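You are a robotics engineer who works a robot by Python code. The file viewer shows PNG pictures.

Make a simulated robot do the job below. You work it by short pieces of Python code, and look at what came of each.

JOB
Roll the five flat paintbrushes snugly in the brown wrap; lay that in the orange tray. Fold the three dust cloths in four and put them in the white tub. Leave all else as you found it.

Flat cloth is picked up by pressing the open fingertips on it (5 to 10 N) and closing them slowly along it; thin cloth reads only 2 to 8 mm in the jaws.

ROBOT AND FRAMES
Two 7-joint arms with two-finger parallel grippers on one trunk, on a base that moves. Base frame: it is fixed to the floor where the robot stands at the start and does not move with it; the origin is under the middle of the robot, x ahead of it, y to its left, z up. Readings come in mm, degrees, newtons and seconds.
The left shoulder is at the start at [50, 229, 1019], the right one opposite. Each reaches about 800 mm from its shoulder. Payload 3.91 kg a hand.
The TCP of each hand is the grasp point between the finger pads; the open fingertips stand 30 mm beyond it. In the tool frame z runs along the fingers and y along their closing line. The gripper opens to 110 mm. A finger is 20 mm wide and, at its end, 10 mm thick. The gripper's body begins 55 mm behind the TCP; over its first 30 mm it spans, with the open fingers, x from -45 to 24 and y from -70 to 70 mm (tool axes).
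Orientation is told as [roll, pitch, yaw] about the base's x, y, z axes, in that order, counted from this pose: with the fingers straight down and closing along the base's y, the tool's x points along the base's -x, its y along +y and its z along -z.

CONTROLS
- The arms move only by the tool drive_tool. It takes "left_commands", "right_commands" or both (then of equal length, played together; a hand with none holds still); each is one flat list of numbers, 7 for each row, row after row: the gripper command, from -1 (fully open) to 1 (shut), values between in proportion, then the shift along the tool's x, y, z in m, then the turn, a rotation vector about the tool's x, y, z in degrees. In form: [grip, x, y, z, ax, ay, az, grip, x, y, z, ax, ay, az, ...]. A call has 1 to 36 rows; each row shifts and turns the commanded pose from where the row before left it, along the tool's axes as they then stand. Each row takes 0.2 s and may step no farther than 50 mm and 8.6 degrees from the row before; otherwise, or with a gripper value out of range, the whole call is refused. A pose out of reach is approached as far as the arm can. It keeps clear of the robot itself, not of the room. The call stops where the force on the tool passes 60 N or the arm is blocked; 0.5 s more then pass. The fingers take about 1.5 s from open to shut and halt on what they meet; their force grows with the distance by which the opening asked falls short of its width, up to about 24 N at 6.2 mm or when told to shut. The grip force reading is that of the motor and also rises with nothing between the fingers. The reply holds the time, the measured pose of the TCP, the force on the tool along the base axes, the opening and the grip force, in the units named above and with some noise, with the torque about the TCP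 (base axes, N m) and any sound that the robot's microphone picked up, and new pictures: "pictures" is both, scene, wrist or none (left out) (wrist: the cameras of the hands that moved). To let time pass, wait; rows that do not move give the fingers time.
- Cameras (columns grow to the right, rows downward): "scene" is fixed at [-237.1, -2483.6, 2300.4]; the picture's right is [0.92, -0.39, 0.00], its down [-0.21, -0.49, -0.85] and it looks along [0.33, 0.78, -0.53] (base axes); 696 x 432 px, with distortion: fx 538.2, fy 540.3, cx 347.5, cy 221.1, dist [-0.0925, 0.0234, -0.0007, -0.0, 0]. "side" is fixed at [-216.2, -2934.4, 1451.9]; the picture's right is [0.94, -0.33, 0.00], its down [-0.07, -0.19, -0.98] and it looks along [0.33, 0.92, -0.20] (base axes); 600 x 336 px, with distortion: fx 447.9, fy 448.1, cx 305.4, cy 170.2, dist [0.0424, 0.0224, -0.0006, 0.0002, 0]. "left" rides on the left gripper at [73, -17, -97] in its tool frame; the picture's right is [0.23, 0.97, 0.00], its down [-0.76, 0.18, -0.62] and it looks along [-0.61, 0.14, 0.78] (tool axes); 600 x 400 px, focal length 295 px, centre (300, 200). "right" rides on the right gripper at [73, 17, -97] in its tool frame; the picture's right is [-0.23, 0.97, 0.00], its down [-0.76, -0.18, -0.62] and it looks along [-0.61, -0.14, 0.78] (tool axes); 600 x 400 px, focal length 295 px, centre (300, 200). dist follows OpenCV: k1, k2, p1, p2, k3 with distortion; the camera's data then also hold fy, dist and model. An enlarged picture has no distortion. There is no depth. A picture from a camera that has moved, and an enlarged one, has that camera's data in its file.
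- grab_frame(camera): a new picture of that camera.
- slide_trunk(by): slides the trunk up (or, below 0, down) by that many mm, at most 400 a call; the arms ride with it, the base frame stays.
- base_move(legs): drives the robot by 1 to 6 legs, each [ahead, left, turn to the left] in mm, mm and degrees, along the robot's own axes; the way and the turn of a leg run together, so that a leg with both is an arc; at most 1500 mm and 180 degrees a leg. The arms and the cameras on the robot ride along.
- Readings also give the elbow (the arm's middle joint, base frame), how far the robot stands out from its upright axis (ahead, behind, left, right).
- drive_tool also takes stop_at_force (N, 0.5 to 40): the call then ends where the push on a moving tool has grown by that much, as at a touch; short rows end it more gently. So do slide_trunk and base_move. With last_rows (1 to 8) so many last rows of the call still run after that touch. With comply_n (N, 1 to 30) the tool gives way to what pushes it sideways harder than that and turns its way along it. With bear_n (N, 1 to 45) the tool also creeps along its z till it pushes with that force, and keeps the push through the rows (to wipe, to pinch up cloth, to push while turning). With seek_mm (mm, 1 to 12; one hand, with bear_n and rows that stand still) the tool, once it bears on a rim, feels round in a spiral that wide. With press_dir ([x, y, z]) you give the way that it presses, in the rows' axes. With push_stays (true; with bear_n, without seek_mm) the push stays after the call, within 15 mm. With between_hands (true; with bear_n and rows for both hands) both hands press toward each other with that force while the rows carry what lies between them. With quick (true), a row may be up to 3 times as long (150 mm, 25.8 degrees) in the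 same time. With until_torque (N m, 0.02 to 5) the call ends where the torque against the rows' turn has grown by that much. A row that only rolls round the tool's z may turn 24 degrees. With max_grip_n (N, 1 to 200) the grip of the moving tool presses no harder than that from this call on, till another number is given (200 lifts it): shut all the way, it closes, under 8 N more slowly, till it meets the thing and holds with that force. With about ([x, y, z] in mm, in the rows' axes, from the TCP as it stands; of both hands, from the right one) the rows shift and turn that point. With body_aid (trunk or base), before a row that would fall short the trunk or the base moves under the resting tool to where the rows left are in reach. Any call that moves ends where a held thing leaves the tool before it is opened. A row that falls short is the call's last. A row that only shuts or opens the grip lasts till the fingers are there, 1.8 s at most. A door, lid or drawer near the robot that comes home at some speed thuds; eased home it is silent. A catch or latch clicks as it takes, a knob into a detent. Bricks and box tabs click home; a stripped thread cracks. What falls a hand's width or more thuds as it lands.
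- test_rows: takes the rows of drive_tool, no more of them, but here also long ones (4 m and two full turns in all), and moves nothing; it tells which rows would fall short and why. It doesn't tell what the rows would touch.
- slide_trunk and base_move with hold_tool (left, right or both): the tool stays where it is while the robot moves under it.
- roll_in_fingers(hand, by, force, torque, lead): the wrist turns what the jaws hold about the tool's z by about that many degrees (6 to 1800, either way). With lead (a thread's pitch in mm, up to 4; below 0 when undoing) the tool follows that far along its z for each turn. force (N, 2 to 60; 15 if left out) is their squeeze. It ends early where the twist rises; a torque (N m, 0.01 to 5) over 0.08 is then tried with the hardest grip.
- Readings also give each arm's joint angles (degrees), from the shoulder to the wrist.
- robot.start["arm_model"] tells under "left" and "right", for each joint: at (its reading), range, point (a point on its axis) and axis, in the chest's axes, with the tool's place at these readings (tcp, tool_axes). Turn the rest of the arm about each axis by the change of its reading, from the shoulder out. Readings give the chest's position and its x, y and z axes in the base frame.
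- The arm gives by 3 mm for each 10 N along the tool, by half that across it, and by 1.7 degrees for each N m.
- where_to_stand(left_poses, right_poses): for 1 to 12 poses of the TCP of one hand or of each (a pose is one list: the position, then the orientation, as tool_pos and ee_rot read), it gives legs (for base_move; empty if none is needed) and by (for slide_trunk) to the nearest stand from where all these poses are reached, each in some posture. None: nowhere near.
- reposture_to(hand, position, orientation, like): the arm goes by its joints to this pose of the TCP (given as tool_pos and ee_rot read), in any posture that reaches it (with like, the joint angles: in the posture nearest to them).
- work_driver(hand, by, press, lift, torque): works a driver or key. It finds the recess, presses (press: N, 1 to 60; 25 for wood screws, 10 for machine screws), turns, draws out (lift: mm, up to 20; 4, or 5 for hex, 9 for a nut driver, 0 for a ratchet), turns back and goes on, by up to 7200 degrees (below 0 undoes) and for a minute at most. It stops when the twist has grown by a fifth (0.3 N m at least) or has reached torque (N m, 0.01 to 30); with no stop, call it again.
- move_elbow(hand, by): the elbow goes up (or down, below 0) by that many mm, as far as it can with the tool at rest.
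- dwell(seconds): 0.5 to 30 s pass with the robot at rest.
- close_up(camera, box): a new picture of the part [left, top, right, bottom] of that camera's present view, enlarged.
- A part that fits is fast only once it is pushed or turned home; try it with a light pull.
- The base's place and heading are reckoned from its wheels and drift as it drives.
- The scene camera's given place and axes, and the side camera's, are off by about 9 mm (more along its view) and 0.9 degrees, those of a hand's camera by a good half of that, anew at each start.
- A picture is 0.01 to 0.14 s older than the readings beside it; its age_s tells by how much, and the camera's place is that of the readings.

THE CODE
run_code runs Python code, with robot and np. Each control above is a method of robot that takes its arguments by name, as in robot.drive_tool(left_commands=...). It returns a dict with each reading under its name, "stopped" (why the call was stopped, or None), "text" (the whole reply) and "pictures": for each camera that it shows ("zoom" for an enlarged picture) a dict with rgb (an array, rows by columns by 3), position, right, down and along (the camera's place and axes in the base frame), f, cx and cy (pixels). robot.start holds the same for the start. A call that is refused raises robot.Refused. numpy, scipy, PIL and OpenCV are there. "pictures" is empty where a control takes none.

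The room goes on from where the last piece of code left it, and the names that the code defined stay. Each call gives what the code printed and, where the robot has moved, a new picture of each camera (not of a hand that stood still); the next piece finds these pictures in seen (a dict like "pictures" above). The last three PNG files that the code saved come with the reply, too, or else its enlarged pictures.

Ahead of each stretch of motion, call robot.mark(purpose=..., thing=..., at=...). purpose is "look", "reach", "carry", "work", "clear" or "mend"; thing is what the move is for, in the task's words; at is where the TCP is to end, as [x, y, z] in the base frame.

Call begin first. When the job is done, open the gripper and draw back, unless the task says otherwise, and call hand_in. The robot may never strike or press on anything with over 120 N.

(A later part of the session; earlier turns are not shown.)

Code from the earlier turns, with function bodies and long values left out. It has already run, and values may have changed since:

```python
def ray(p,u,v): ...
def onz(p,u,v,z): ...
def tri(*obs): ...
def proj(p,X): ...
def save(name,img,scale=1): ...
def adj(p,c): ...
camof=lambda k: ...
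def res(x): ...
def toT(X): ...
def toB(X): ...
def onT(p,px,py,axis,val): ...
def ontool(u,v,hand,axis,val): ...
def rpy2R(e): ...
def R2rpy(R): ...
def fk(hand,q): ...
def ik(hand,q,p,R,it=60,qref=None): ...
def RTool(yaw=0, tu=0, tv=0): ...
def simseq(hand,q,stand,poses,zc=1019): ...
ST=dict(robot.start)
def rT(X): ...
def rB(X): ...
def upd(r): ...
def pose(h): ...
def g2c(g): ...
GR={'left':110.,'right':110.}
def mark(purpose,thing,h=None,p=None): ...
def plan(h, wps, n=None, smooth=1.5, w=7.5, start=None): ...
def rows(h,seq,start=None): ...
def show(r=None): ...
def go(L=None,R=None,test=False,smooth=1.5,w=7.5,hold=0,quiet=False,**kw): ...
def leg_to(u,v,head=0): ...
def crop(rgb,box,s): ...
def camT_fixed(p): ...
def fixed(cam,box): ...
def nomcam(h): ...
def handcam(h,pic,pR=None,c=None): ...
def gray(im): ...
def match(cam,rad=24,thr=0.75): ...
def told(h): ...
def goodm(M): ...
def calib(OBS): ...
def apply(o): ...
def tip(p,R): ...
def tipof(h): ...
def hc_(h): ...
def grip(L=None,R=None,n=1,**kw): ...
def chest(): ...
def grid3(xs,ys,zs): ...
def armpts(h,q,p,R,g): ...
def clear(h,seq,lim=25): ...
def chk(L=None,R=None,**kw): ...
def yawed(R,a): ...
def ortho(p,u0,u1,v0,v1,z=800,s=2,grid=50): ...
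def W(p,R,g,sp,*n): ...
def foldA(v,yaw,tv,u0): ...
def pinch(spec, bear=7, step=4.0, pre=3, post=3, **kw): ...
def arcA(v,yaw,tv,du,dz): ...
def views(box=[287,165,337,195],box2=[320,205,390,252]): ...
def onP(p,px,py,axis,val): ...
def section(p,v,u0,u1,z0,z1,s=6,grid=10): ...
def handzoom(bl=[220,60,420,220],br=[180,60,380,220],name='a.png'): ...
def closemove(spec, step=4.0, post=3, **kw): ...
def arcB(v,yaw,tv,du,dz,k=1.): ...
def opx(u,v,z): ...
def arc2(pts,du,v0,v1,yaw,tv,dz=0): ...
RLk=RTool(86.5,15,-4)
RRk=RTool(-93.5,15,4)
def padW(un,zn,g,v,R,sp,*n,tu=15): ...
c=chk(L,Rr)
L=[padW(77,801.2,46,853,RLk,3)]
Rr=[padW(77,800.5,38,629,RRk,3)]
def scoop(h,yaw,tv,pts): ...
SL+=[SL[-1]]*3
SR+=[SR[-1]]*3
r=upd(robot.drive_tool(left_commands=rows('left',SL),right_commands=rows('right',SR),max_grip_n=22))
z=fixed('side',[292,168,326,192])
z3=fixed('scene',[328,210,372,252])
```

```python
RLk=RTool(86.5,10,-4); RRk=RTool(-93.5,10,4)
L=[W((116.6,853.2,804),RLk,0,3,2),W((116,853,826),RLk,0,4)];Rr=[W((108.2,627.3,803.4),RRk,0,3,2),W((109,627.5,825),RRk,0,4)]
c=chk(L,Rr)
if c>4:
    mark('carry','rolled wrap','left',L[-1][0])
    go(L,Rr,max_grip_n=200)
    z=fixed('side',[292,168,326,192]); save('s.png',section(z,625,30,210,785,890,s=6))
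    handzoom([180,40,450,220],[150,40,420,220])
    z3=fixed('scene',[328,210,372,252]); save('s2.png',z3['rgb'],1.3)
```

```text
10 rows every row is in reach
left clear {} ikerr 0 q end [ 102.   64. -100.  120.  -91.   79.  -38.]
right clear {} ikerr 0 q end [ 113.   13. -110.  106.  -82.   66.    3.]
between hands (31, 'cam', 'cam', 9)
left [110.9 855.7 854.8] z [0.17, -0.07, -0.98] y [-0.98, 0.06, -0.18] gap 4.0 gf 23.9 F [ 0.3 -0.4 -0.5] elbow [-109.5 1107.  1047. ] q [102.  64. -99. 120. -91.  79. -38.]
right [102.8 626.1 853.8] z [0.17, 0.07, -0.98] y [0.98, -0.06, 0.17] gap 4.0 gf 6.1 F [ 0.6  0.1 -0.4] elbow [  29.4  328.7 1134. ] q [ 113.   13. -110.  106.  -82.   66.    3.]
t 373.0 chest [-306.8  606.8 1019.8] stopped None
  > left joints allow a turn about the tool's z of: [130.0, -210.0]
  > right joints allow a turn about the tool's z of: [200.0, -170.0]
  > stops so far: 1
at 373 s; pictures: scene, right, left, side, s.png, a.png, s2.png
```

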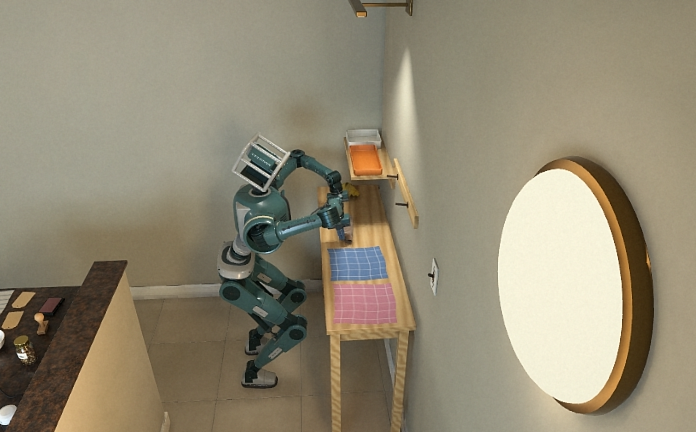

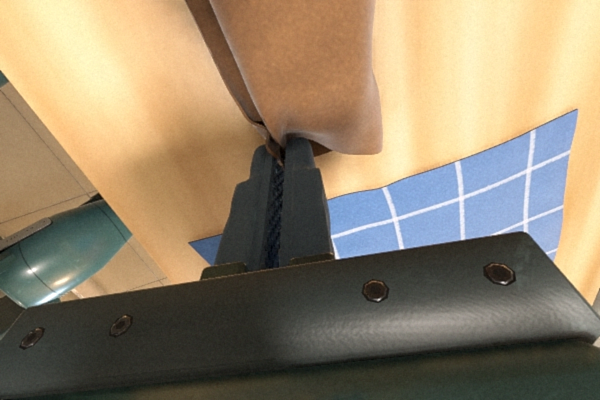

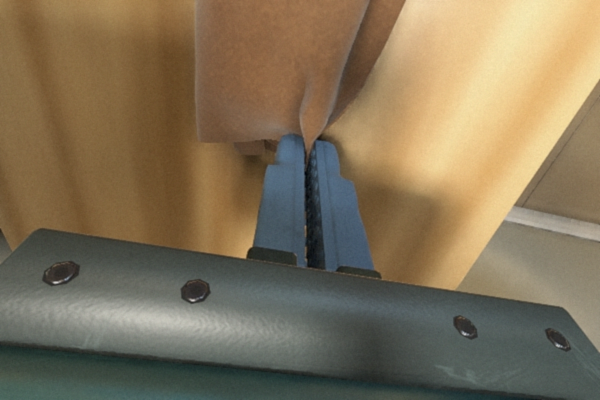

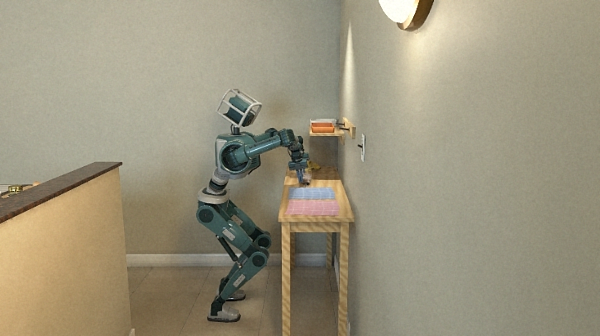

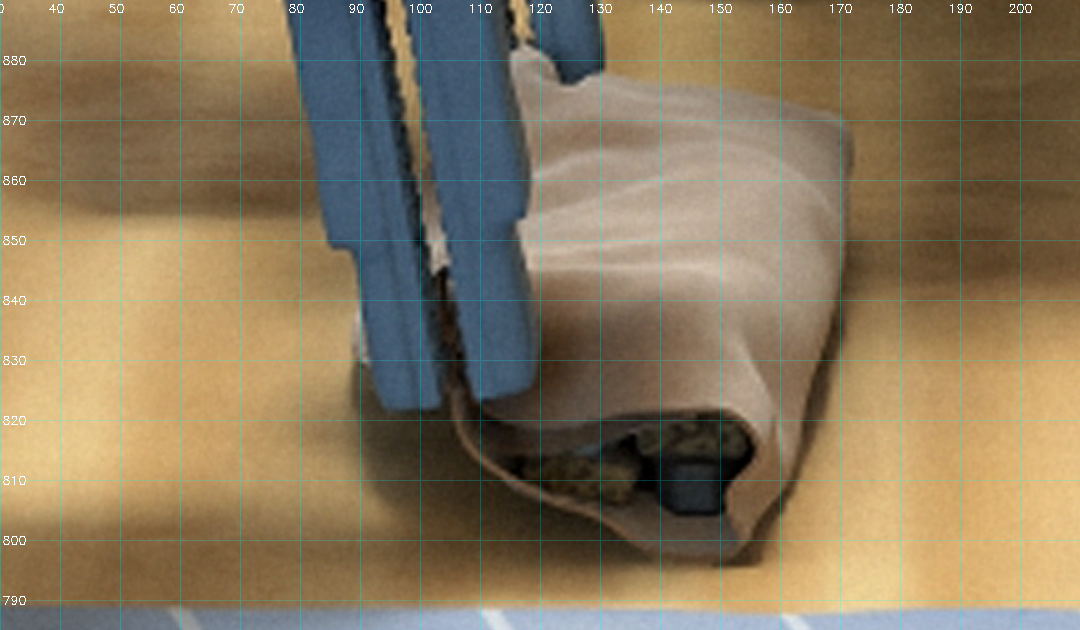

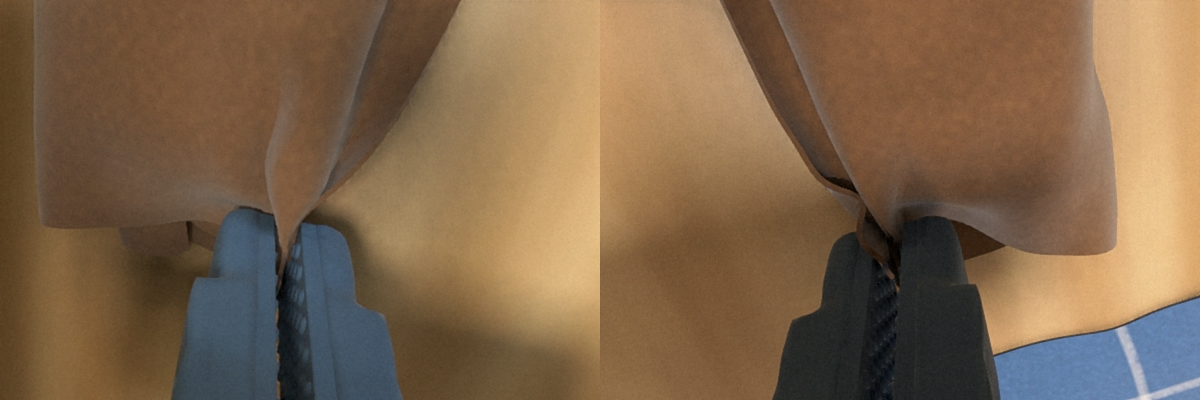

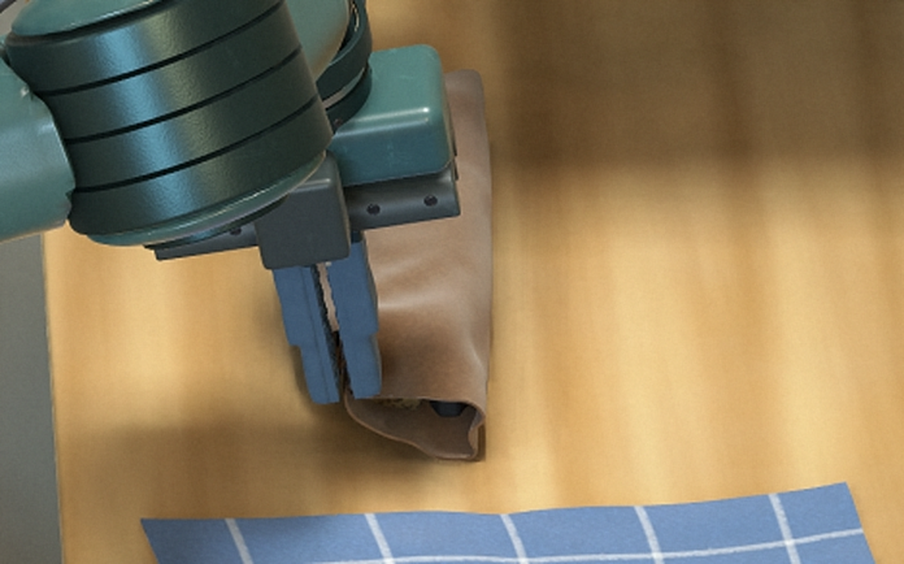

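```python
r=grip(None,0,2,max_grip_n=200); print(r['text'][-900:]); show()
```

```text
-0.5, -0.6]
left_mean force: [0.12, -0.47, -0.48]
left_wrist_torque: [0.05, 0.01, 0.0]
left_finger_gap: 4.0
left_finger_force: 23.8
left_joint angles: [101.5, 64.0, -99.5, 119.9, -90.9, 79.2, -38.3]
left_elbow: [588.0, 122.9, 1047.0]
right_tool_pos: [633.9, -400.7, 853.9]
right_ee_rot: [9.7, 4.6, -111.5]
right_contact_force: [0.4, 0.0, -0.2]
right_mean force: [0.49, 0.05, -0.25]
right_wrist_torque: [0.01, 0.05, 0.02]
right_finger_gap: 4.0
right_finger_force: 6.0
right_joint angles: [113.1, 13.0, -110.3, 105.8, -81.7, 66.3, 3.0]
right_elbow: [470.9, -659.0, 1134.0]
right joints allow a turn about the tool's z of: [200.0, -170.0]
trunk travel left (down, up): [-239.0, 264.0]
robot x, y, heading: [239.4, -287.4, -18.2]
stands out: [470.0, 300.0, 560.0, 340.0]
chest position: [241.2, -288.0, 1019.8]
chest axes: [[0.9503, -0.3115, 0.0], [0.3115, 0.9503, 0.0], [0.0, 0.0, 1.0]]
stops so far: 1
left [110.9 855.7 854.6] z [0.17, -0.07, -0.98] y [-0.98, 0.06, -0.18] gap 4.0 gf 23.8 F [ 0.3 -0.4 -0.6] elbow [-109.5 1107.  1047. ] q [ 102.   64. -100.  120.  -91.   79.  -38.]
right [102.9 626.  853.7] z [0.17, 0.07, -0.98] y [0.98, -0.06, 0.17] gap 4.0 gf 6.0 F [ 0.4  0.1 -0.2] elbow [  29.4  328.7 1134. ] q [ 113.   13. -110.  106.  -82.   66.    3.]
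t 373.5 chest [-306.8  606.8 1019.8] stopped None
at 374 s; pictures: scene, side
```

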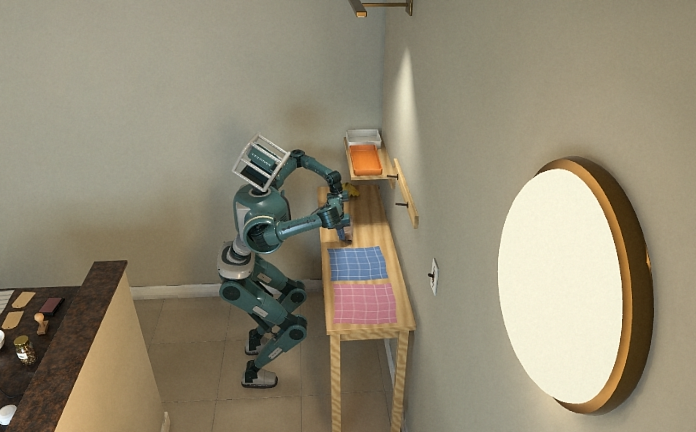

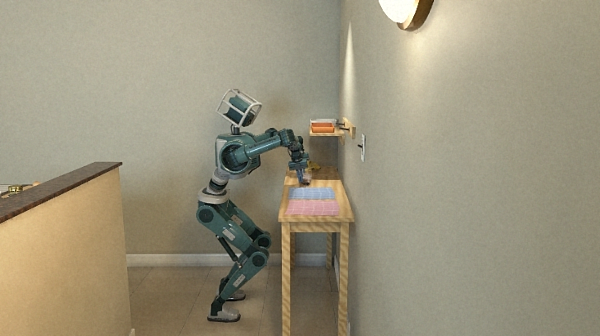

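```python
r=grip(None,0,3,max_grip_n=20); print(ST['right_finger_gap'],ST['right_finger_force'],ST['time_s']); print([l for l in r['text'].split('\n')[:4]])
```

```text
3.4 23.8 374.2
['time_s: 374.2', 'left_tool_pos: [717.8, -182.5, 853.0]', 'left_ee_rot: [-10.1, 3.6, 67.1]', 'left_contact_force: [0.0, -0.4, -0.4]']
at 374 s; pictures: scene, side
```

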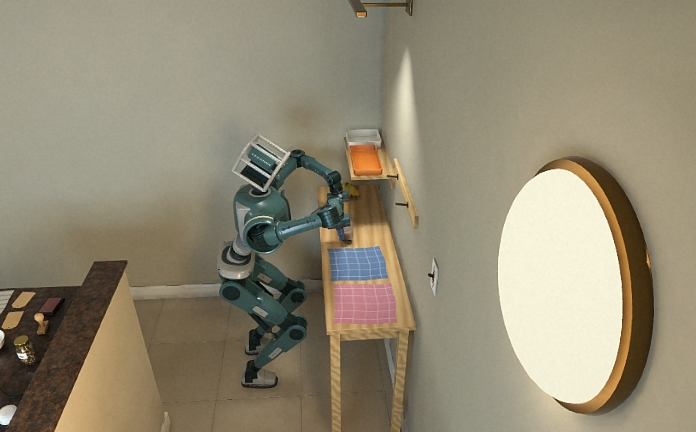

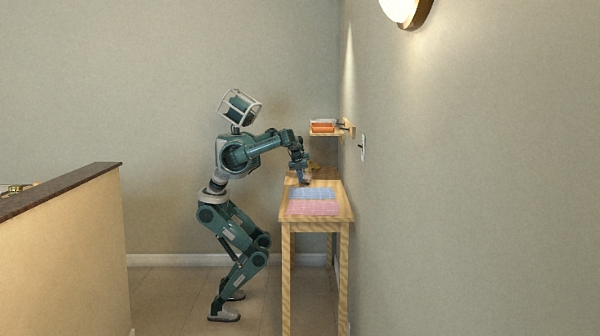

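```python
RLk=RTool(88,14,-4); RRk=RTool(-92,14,4)
L=[W((108,853.3,848),RTool(87,12,-4),0,6),W((92,853.5,872),RLk,0,6)];Rr=[W((104,627.3,847),RTool(-93,12,4),0,6),W((91,627,870.5),RRk,0,6)]
c=chk(L,Rr)
if c>4:
    mark('carry','rolled wrap','left',L[-1][0])
    go(L,Rr)
    z=fixed('side',[292,164,326,192]); save('s.png',section(z,625,30,210,785,900,s=6))
    handzoom([180,40,450,220],[150,40,420,220])
    z3=fixed('scene',[325,205,372,252]); save('s2.png',z3['rgb'],1.3)
```

```text
11 rows every row is in reach
left clear {} ikerr 0 q end [107.  68. -96. 127. -89.  83. -34.]
right clear {} ikerr 0 q end [ 119.   14. -107.  111.  -80.   69.    6.]
between hands (31, 'cam', 'cam', 0)
left [ 84.3 855.6 901.7] z [0.24, -0.07, -0.97] y [-0.97, 0.04, -0.24] gap 4.0 gf 23.5 F [ 0.1 -0.5 -0.5] elbow [-132.  1117.6 1059.8] q [108.  68. -97. 127. -88.  84. -34.]
right [ 84.1 624.9 899.7] z [0.24, 0.07, -0.97] y [0.97, -0.04, 0.24] gap 3.4 gf 23.8 F [ 0.5  0.2 -0.6] elbow [  14.6  322.6 1164.1] q [ 119.   14. -106.  111.  -80.   70.    6.]
t 377.7 chest [-306.8  606.8 1019.7] stopped None
  > left joints allow a turn about the tool's z of: [130.0, -200.0]
  > right joints allow a turn about the tool's z of: [200.0, -170.0]
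  > stops so far: 1
at 379 s; pictures: scene, right, left, side, s.png, a.png, s2.png
```

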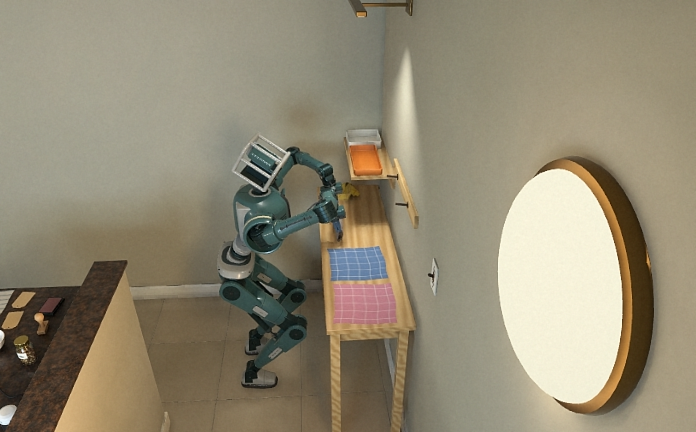

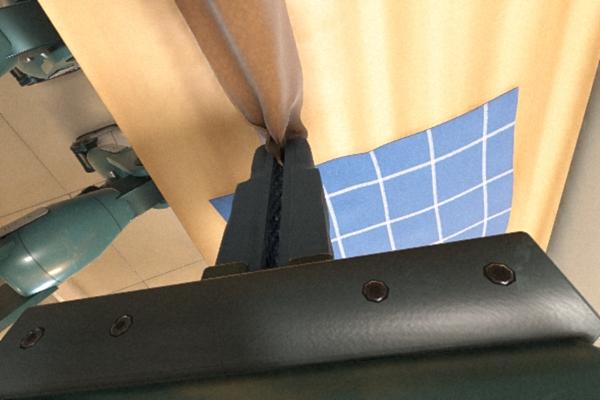

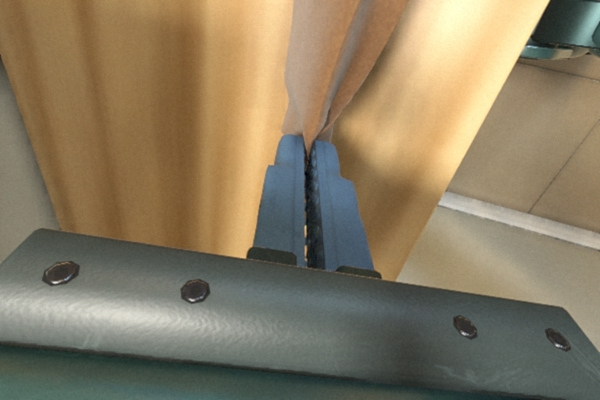

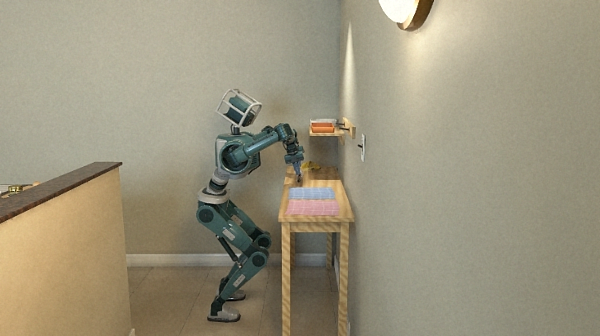

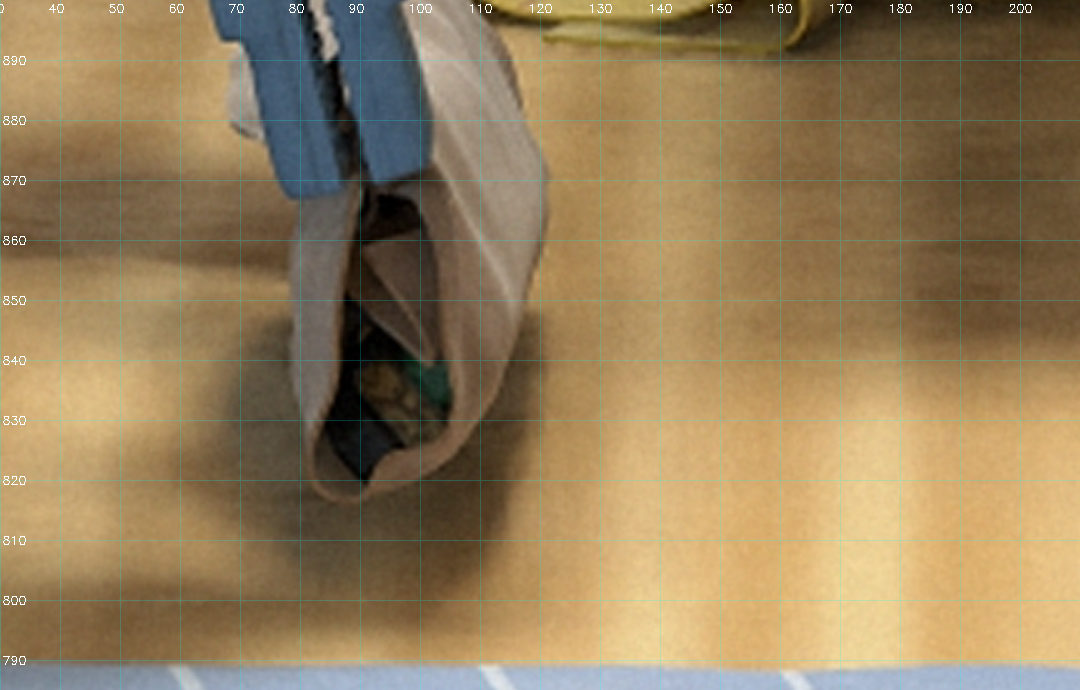

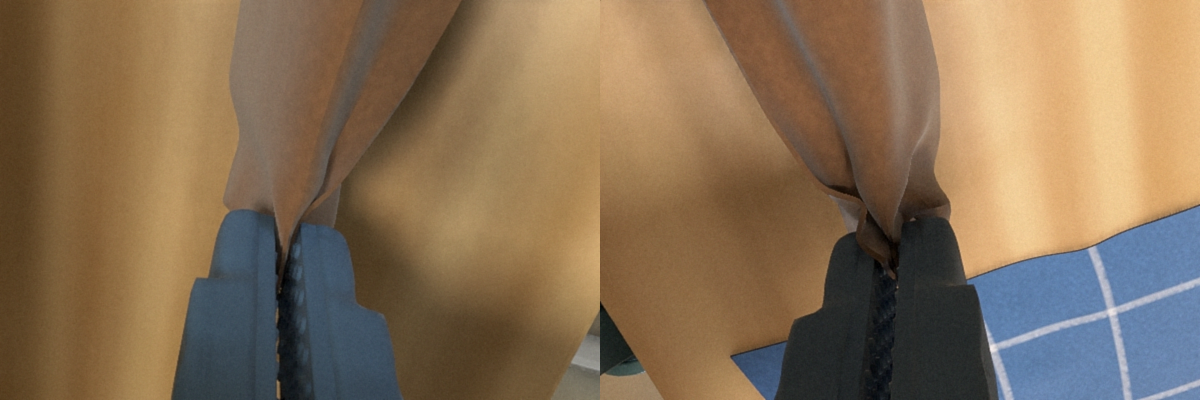

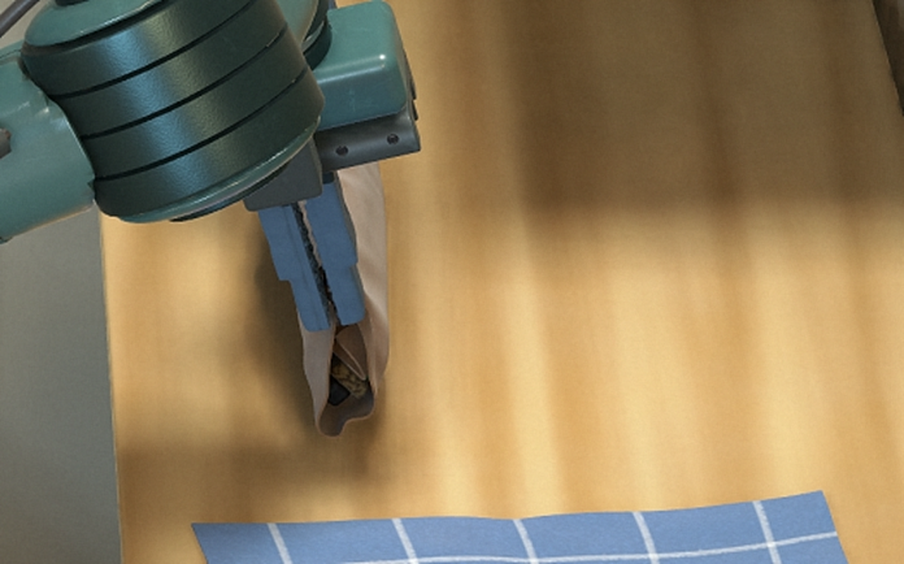

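```python
for dz in (200,240):
  for tu in (15,25):
    print('trunk',dz,'tu',tu)
    RLk=RTool(90,tu,-4); RRk=RTool(-90,tu,4)
    for h,R,v0,v1 in(('left',RLk,853,1010),('right',RRk,627,784)):
        simseq(h,np.array(ST[h+'_joint angles'],float),(-307,607),[(tip((90,v0+60,1215),R),R),(tip((230,v1,1215),R),R),(tip((215,v1,1120),R),R),(tip((280,v1,1120),R),R)],zc=1019+dz)
```

```text
trunk 200 tu 15
left [  82.3  915.1 1243.9] q [123.  70. -87. 113. -73. 103. -44.] err 0 0 elbow [-153. 1120. 1289.] wrist [  33.  928. 1427.]
left [ 222.3 1012.1 1243.9] q [116.  57. -91.  73. -83.  99. -74.] err 0 0 elbow [ -93. 1087. 1300.] wrist [ 173. 1025. 1427.]
left [ 207.3 1012.1 1148.9] q [108.  66. -94.  87. -85.  88. -70.] err 0 0 elbow [-121. 1112. 1262.] wrist [ 158. 1025. 1332.]
left [ 272.3 1012.1 1148.9] q [106.  54. -94.  68. -84.  86. -77.] err 0 0 elbow [ -67. 1076. 1271.] wrist [ 223. 1025. 1332.]
right [  82.3  684.9 1243.9] q [129.   4. -94.  89. -66.  85.  -6.] err 0 0 elbow [ -15.  375. 1413.] wrist [  33.  672. 1427.]
right [ 222.3  781.9 1243.9] q [116. -23. -90.  20. -79.  93. -40.] err 64 6 elbow [  -7.  518. 1340.] wrist [ 201.  709. 1441.]
right [ 207.3  781.9 1148.9] q [107. -21. -95.  44. -83.  84. -26.] err 0 0 elbow [  13.  507. 1302.] wrist [ 158.  769. 1332.]
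right [ 272.3  781.9 1148.9] q [103. -23. -90.  12. -89.  85. -46.] err 61 6 elbow [  13.  518. 1282.] wrist [ 264.  673. 1341.]
trunk 200 tu 25
left [  77.4  915.1 1242.1] q [123.  75. -85. 121. -79.  97. -43.] err 0 0 elbow [-176. 1131. 1274.] wrist [  -3.  928. 1414.]
left [ 217.4 1012.1 1242.1] q [116.  65. -90.  84. -86.  90. -70.] err 0 0 elbow [-122. 1108. 1286.] wrist [ 137. 1025. 1414.]
left [ 202.4 1012.1 1147.1] q [108.  73. -94.  97. -90.  78. -67.] err 0 0 elbow [-153. 1127. 1251.] wrist [ 122. 1025. 1319.]
left [ 267.4 1012.1 1147.1] q [106.  62. -94.  80. -88.  76. -72.] err 0 0 elbow [ -99. 1100. 1262.] wrist [ 187. 1025. 1319.]
right [  77.4  684.9 1242.1] q [132.   5. -95.  97. -73.  81.   1.] err 0 0 elbow [ -27.  372. 1427.] wrist [  -3.  672. 1414.]
right [ 217.4  781.9 1242.1] q [120. -23. -99.  39. -77.  84. -29.] err 0 0 elbow [ -15.  516. 1356.] wrist [ 137.  769. 1414.]
right [ 202.4  781.9 1147.1] q [ 115.  -18. -106.   58.  -80.   73.  -16.] err 0 0 elbow [   7.  492. 1338.] wrist [ 122.  769. 1319.]
right [ 267.4  781.9 1147.1] q [103. -23. -90.  31. -98.  80. -33.] err 25 2 elbow [  14.  518. 1280.] wrist [ 201.  749. 1322.]
trunk 240 tu 15
left [  82.3  915.1 1243.9] q [119.  73. -89. 118. -77.  98. -43.] err 0 0 elbow [-162. 1127. 1313.] wrist [  33.  928. 1427.]
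left [ 222.3 1012.1 1243.9] q [113.  61. -93.  78. -83.  94. -72.] err 0 0 elbow [-101. 1096. 1325.] wrist [ 173. 1025. 1427.]
left [ 207.3 1012.1 1148.9] q [105.  68. -96.  89. -86.  82. -69.] err 0 0 elbow [-126. 1116. 1291.] wrist [ 158. 1025. 1332.]
left [ 272.3 1012.1 1148.9] q [102.  56. -96.  70. -85.  81. -76.] err 0 0 elbow [ -70. 1081. 1298.] wrist [ 223. 1025. 1332.]
right [  82.3  684.9 1243.9] q [126.   4. -96.  94. -69.  80.  -3.] err 0 0 elbow [  -5.  374. 1440.] wrist [  33.  672. 1427.]
right [ 222.3  781.9 1243.9] q [111. -23. -90.  28. -82.  90. -35.] err 36 3 elbow [   1.  518. 1360.] wrist [ 192.  738. 1434.]
right [ 207.3  781.9 1148.9] q [103. -20. -96.  47. -86.  81. -23.] err 0 0 elbow [  21.  501. 1321.] wrist [ 158.  769. 1332.]
right [ 272.3  781.9 1148.9] q [ 99. -23. -90.  14. -92.  82. -44.] err 56 5 elbow [  17.  518. 1300.] wrist [ 266.  683. 1338.]
trunk 240 tu 25
left [  77.4  915.1 1242.1] q [120.  79. -88. 126. -83.  92. -42.] err 0 0 elbow [-187. 1136. 1299.] wrist [  -3.  928. 1414.]
left [ 217.4 1012.1 1242.1] q [113.  68. -92.  89. -87.  85. -69.] err 0 0 elbow [-131. 1115. 1312.] wrist [ 137. 1025. 1414.]
left [ 202.4 1012.1 1147.1] q [105.  74. -97.  99. -92.  72. -66.] err 0 0 elbow [-158. 1129. 1282.] wrist [ 122. 1025. 1319.]
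left [ 267.4 1012.1 1147.1] q [102.  63. -97.  82. -89.  70. -71.] err 0 0 elbow [-102. 1103. 1291.] wrist [ 187. 1025. 1319.]
right [  77.4  684.9 1242.1] q [130.   4. -98. 101. -77.  77.   5.] err 0 0 elbow [ -16.  374. 1455.] wrist [  -3.  672. 1414.]
right [ 217.4  781.9 1242.1] q [ 117.  -20. -101.   47.  -79.   79.  -24.] err 0 0 elbow [  -3.  504. 1385.] wrist [ 137.  769. 1414.]
right [ 202.4  781.9 1147.1] q [ 111.  -18. -108.   60.  -84.   70.  -13.] err 0 0 elbow [  15.  491. 1359.] wrist [ 122.  769. 1319.]
right [ 267.4  781.9 1147.1] q [  99.  -23.  -93.   35. -100.   77.  -30.] err 11 1 elbow [  17.  518. 1300.] wrist [ 193.  761. 1320.]
at 379 s; pictures: none, as the robot has not moved
```

```python
mark('carry','rolled wrap','left',tip((244,1011,1125),RTool(90,26,-4)))
r=upd(robot.slide_trunk(by=240)); show(r)
RLk=RTool(90,25,-4); RRk=RTool(-90,25,4)
L=[W((88,862,1160),RTool(89,18,-4),0,18),W((100,930,1212),RTool(90,23,-4),0,24),W((160,1000,1222),RLk,0,24),W((218,1011,1212),RLk,0,14)]
Rr=[W((88,635.5,1158.5),RTool(-91,18,4),0,18),W((102,703.5,1210.5),RTool(-90,23,4),0,24),W((163,773.5,1220.5),RRk,0,24),W((221,784.5,1210.5),RRk,0,14)]
c=chk(L,Rr)
z=fixed('side',[285,105,350,150]); save('s.png',z['rgb'],1.5)
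```

```text
left [  84.4  855.7 1140.4] z [0.24, -0.07, -0.97] y [-0.97, 0.04, -0.25] gap 4.0 gf 24.0 F [ 0.1 -0.6 -0.6] elbow [-134.3 1117.6 1302. ] q [109.  68. -98. 128. -89.  83. -34.]
right [  84.3  624.9 1138.7] z [0.24, 0.07, -0.97] y [0.97, -0.04, 0.24] gap 3.4 gf 24.4 F [ 0.4  0.3 -0.4] elbow [  14.4  323.6 1406.1] q [ 120.   14. -107.  111.  -80.   69.    6.]
t 382.4 chest [-307.   606.9 1260. ] stopped None
  > stops so far: 1
16 rows every row is in reach
left clear {} ikerr 0 q end [114.  69. -94.  91. -86.  84. -69.]
right clear {} ikerr 0 q end [ 118.  -18. -102.   52.  -78.   78.  -21.]
between hands (32, 'cam', 'cam', 15)
at 383 s; pictures: scene, right, left, side, s.png
```

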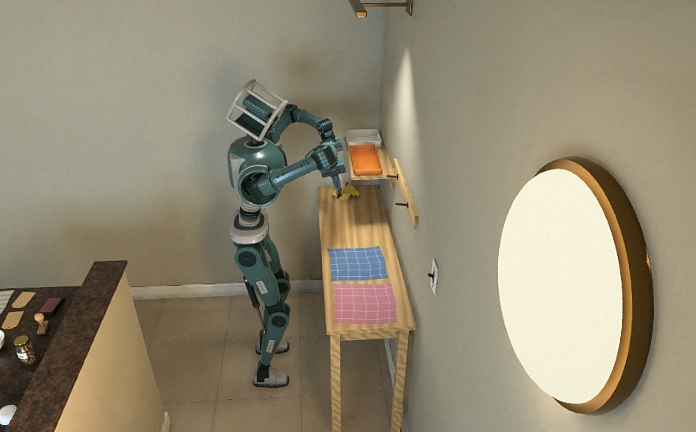

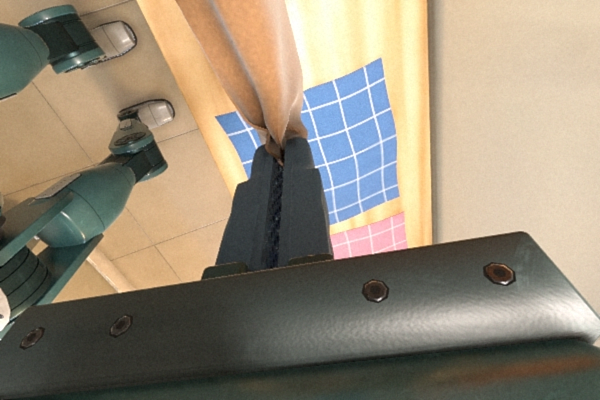

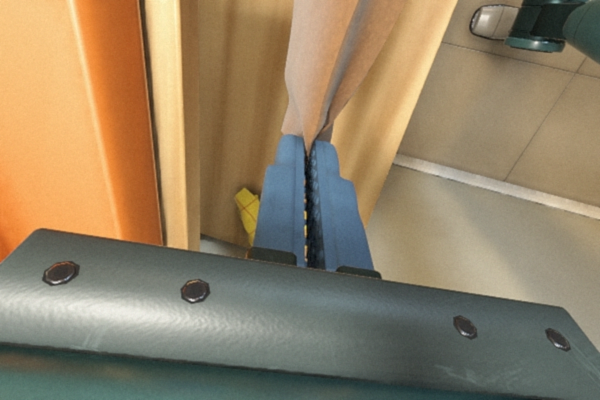

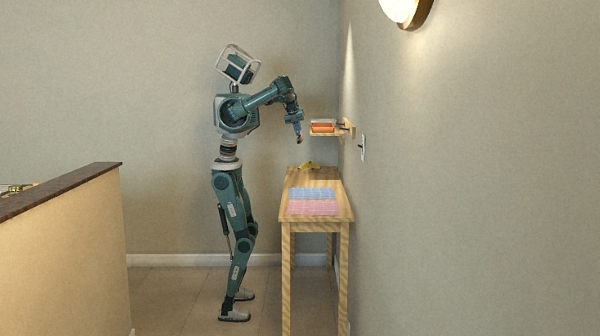

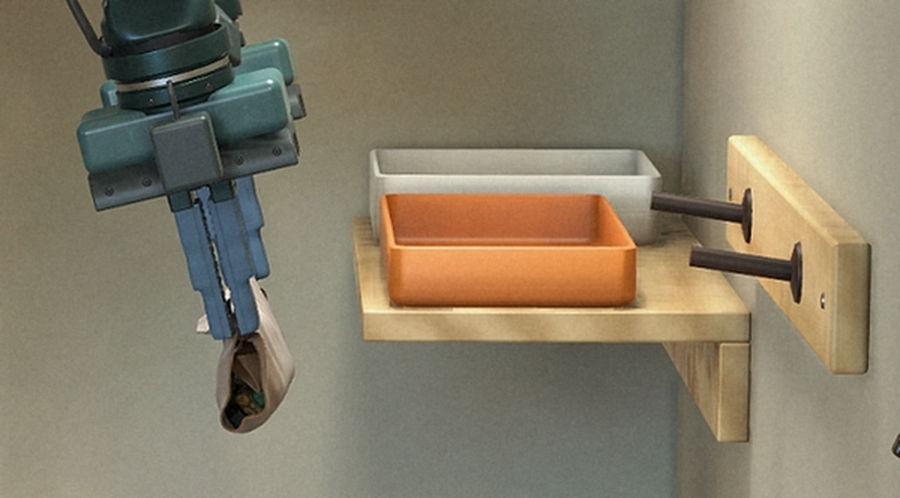

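```python
go(L,Rr,smooth=2.5)
cl=hc_('left');cr=hc_('right')
save('b.png',np.hstack([ortho(cl,140,340,930,1090,z=1145,s=4,grid=20),ortho(cr,140,340,710,870,z=1145,s=4,grid=20)]))
z=fixed('side',[300,100,350,140]); save('s.png',section(z,775,140,330,1100,1240,s=5))
z3=fixed('scene',[335,115,405,185]); save('s2.png',z3['rgb'],1.3)
```

```text
left [ 205.2 1013.1 1239.8] z [0.42, -0.07, -0.9] y [-0.91, -0.0, -0.42] gap 4.0 gf 24.1 F [ 0.2 -0.7 -0.5] elbow [-143.4 1119.8 1309.1] q [113.  69. -92.  91. -87.  84. -69.]
right [ 207.2  783.1 1238.8] z [0.42, 0.07, -0.9] y [0.91, -0.0, 0.42] gap 3.4 gf 24.5 F [ 0.3 -0.1 -0.6] elbow [   0.1  497.2 1392. ] q [ 118.  -18. -101.   52.  -79.   79.  -20.]
t 388.5 chest [-307.   606.8 1260. ] stopped None
  > left joints allow a turn about the tool's z of: [100.0, -240.0]
  > right joints allow a turn about the tool's z of: [190.0, -150.0]
  > stops so far: 1
at 390 s; pictures: scene, right, left, side, b.png, s.png, s2.png
```

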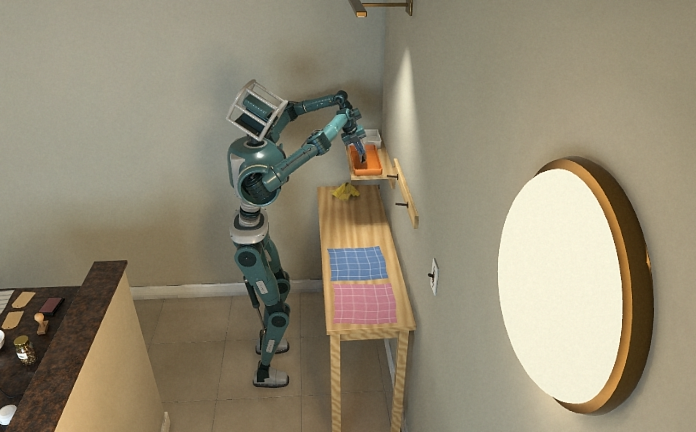

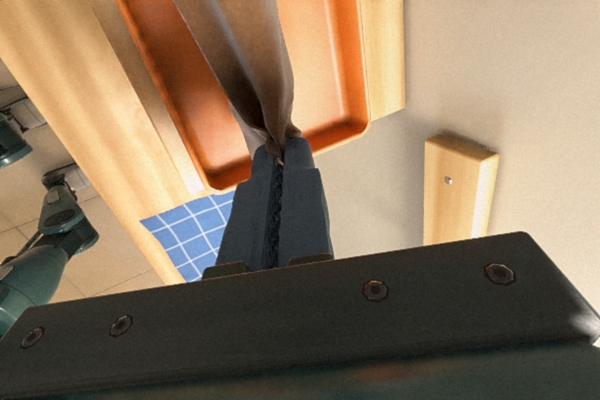

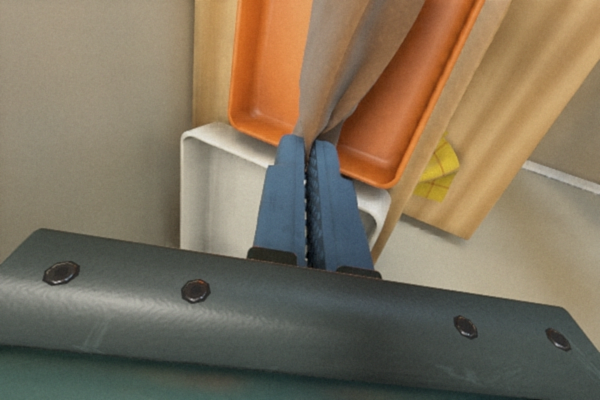

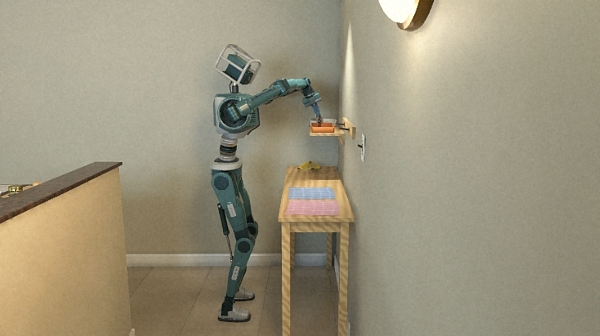

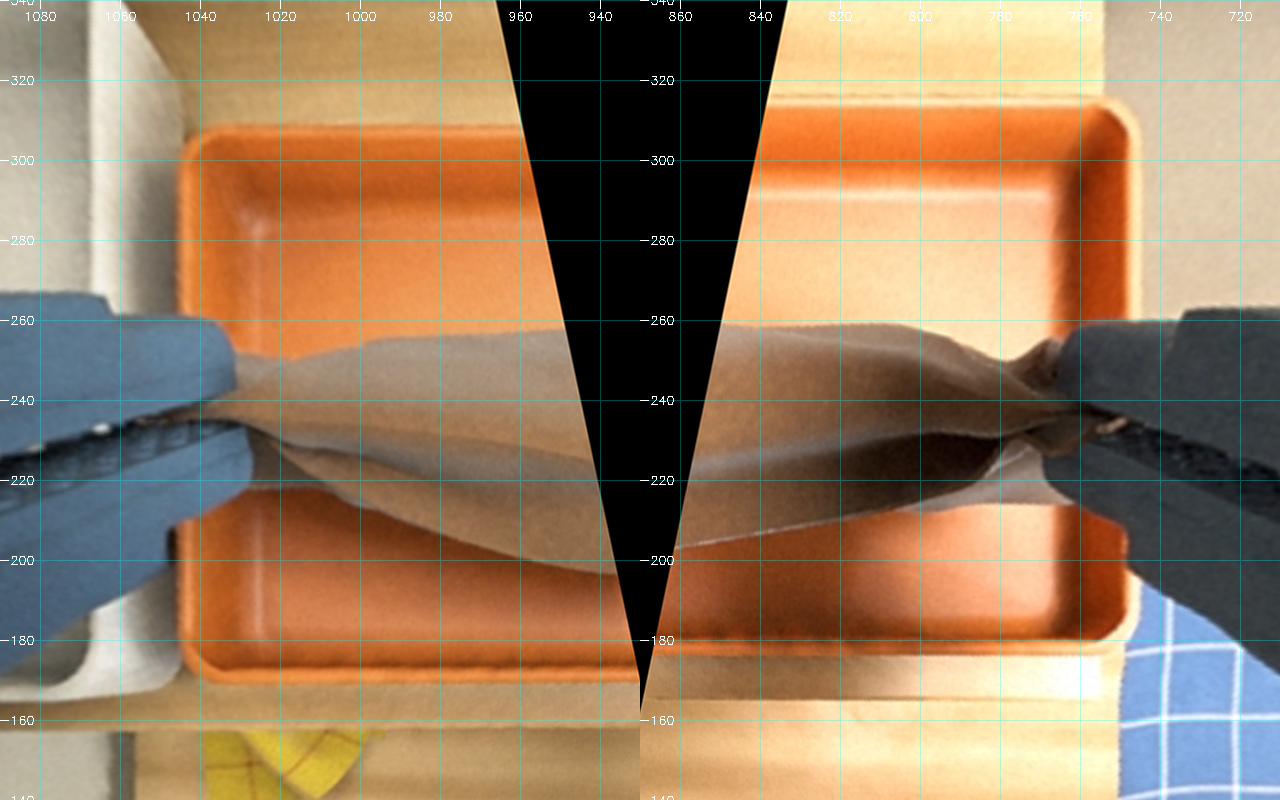

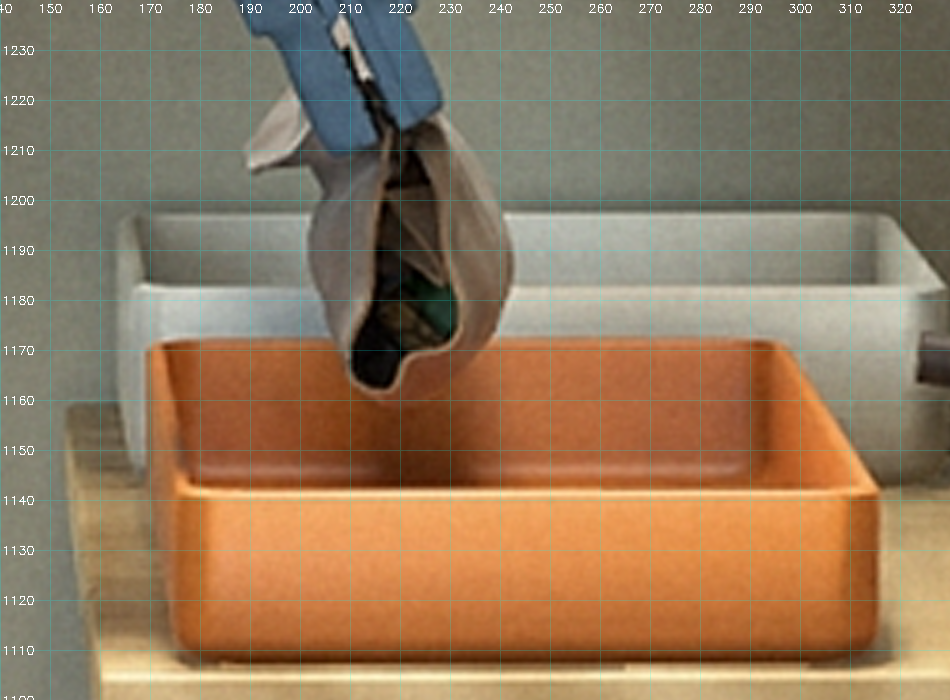

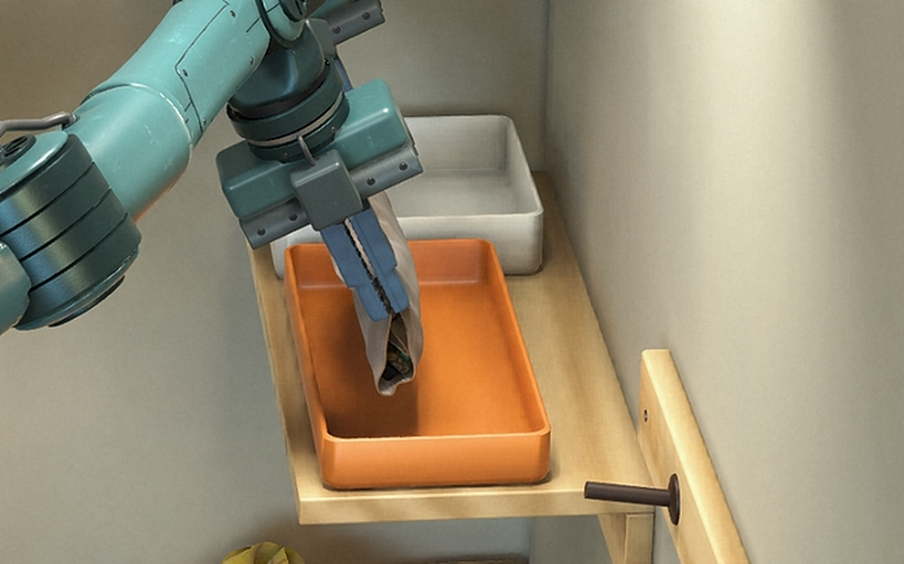

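```python
pts=[(211,1186,25,10),(209,1168,25,7),(227,1165,26,7),(245,1156,27,7),(259,1142,28,7),(266,1129,28,6)]
L=[W((u-4.5,1009.3,z+1.5),RTool(90,t,-4),0,sp) for u,z,t,sp in pts]
Rr=[W((u,783,z),RTool(-90,t,4),0,sp) for u,z,t,sp in pts]
c=chk(L,Rr)
if c>4:
    mark('carry','rolled wrap','left',L[-1][0])
    go(L,Rr,stop_at_force=6)
    cl=hc_('left');cr=hc_('right')
    save('b.png',np.hstack([ortho(cl,160,330,930,1070,z=1130,s=4,grid=20),ortho(cr,160,330,730,870,z=1130,s=4,grid=20)]))
    z3=fixed('scene',[345,140,395,182]); save('s2.png',z3['rgb'],1.5)
```

```text
18 rows every row is in reach
left clear {('fing', 'trayL'): (20, 16), ('fing', 'shelf'): (15, 17), ('body', 'tubF'): (19, 17), ('body', 'tubR'): (19, 17)} ikerr 0 q end [104.  67. -97.  89. -91.  68. -69.]
right clear {('fing', 'trayR'): (17, 16), ('fing', 'shelf'): (13, 17)} ikerr 0 q end [ 108.  -20. -108.   48.  -86.   69.  -21.]
between hands (31, 'cam', 'cam', 1)
left [ 246.9 1011.6 1157.9] z [0.47, -0.07, -0.88] y [-0.88, -0.0, -0.47] gap 4.0 gf 23.9 F [ 0.1 -0.9  0.8] elbow [-127.3 1115.9 1290.9] q [104.  68. -97.  89. -91.  68. -69.]
right [ 251.9  780.4 1155.8] z [0.47, 0.08, -0.88] y [0.88, 0.01, 0.47] gap 3.4 gf 23.7 F [0.4 0.4 0.7] elbow [  17.1  502.7 1344.2] q [ 108.  -20. -108.   49.  -86.   69.  -21.]
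t 395.0 chest [-307.3  606.7 1260.1] stopped None
  > left joints allow a turn about the tool's z of: [100.0, -240.0]
  > right joints allow a turn about the tool's z of: [190.0, -150.0]
  > stops so far: 1
at 395 s; pictures: scene, right, left, side, b.png, s2.png
```

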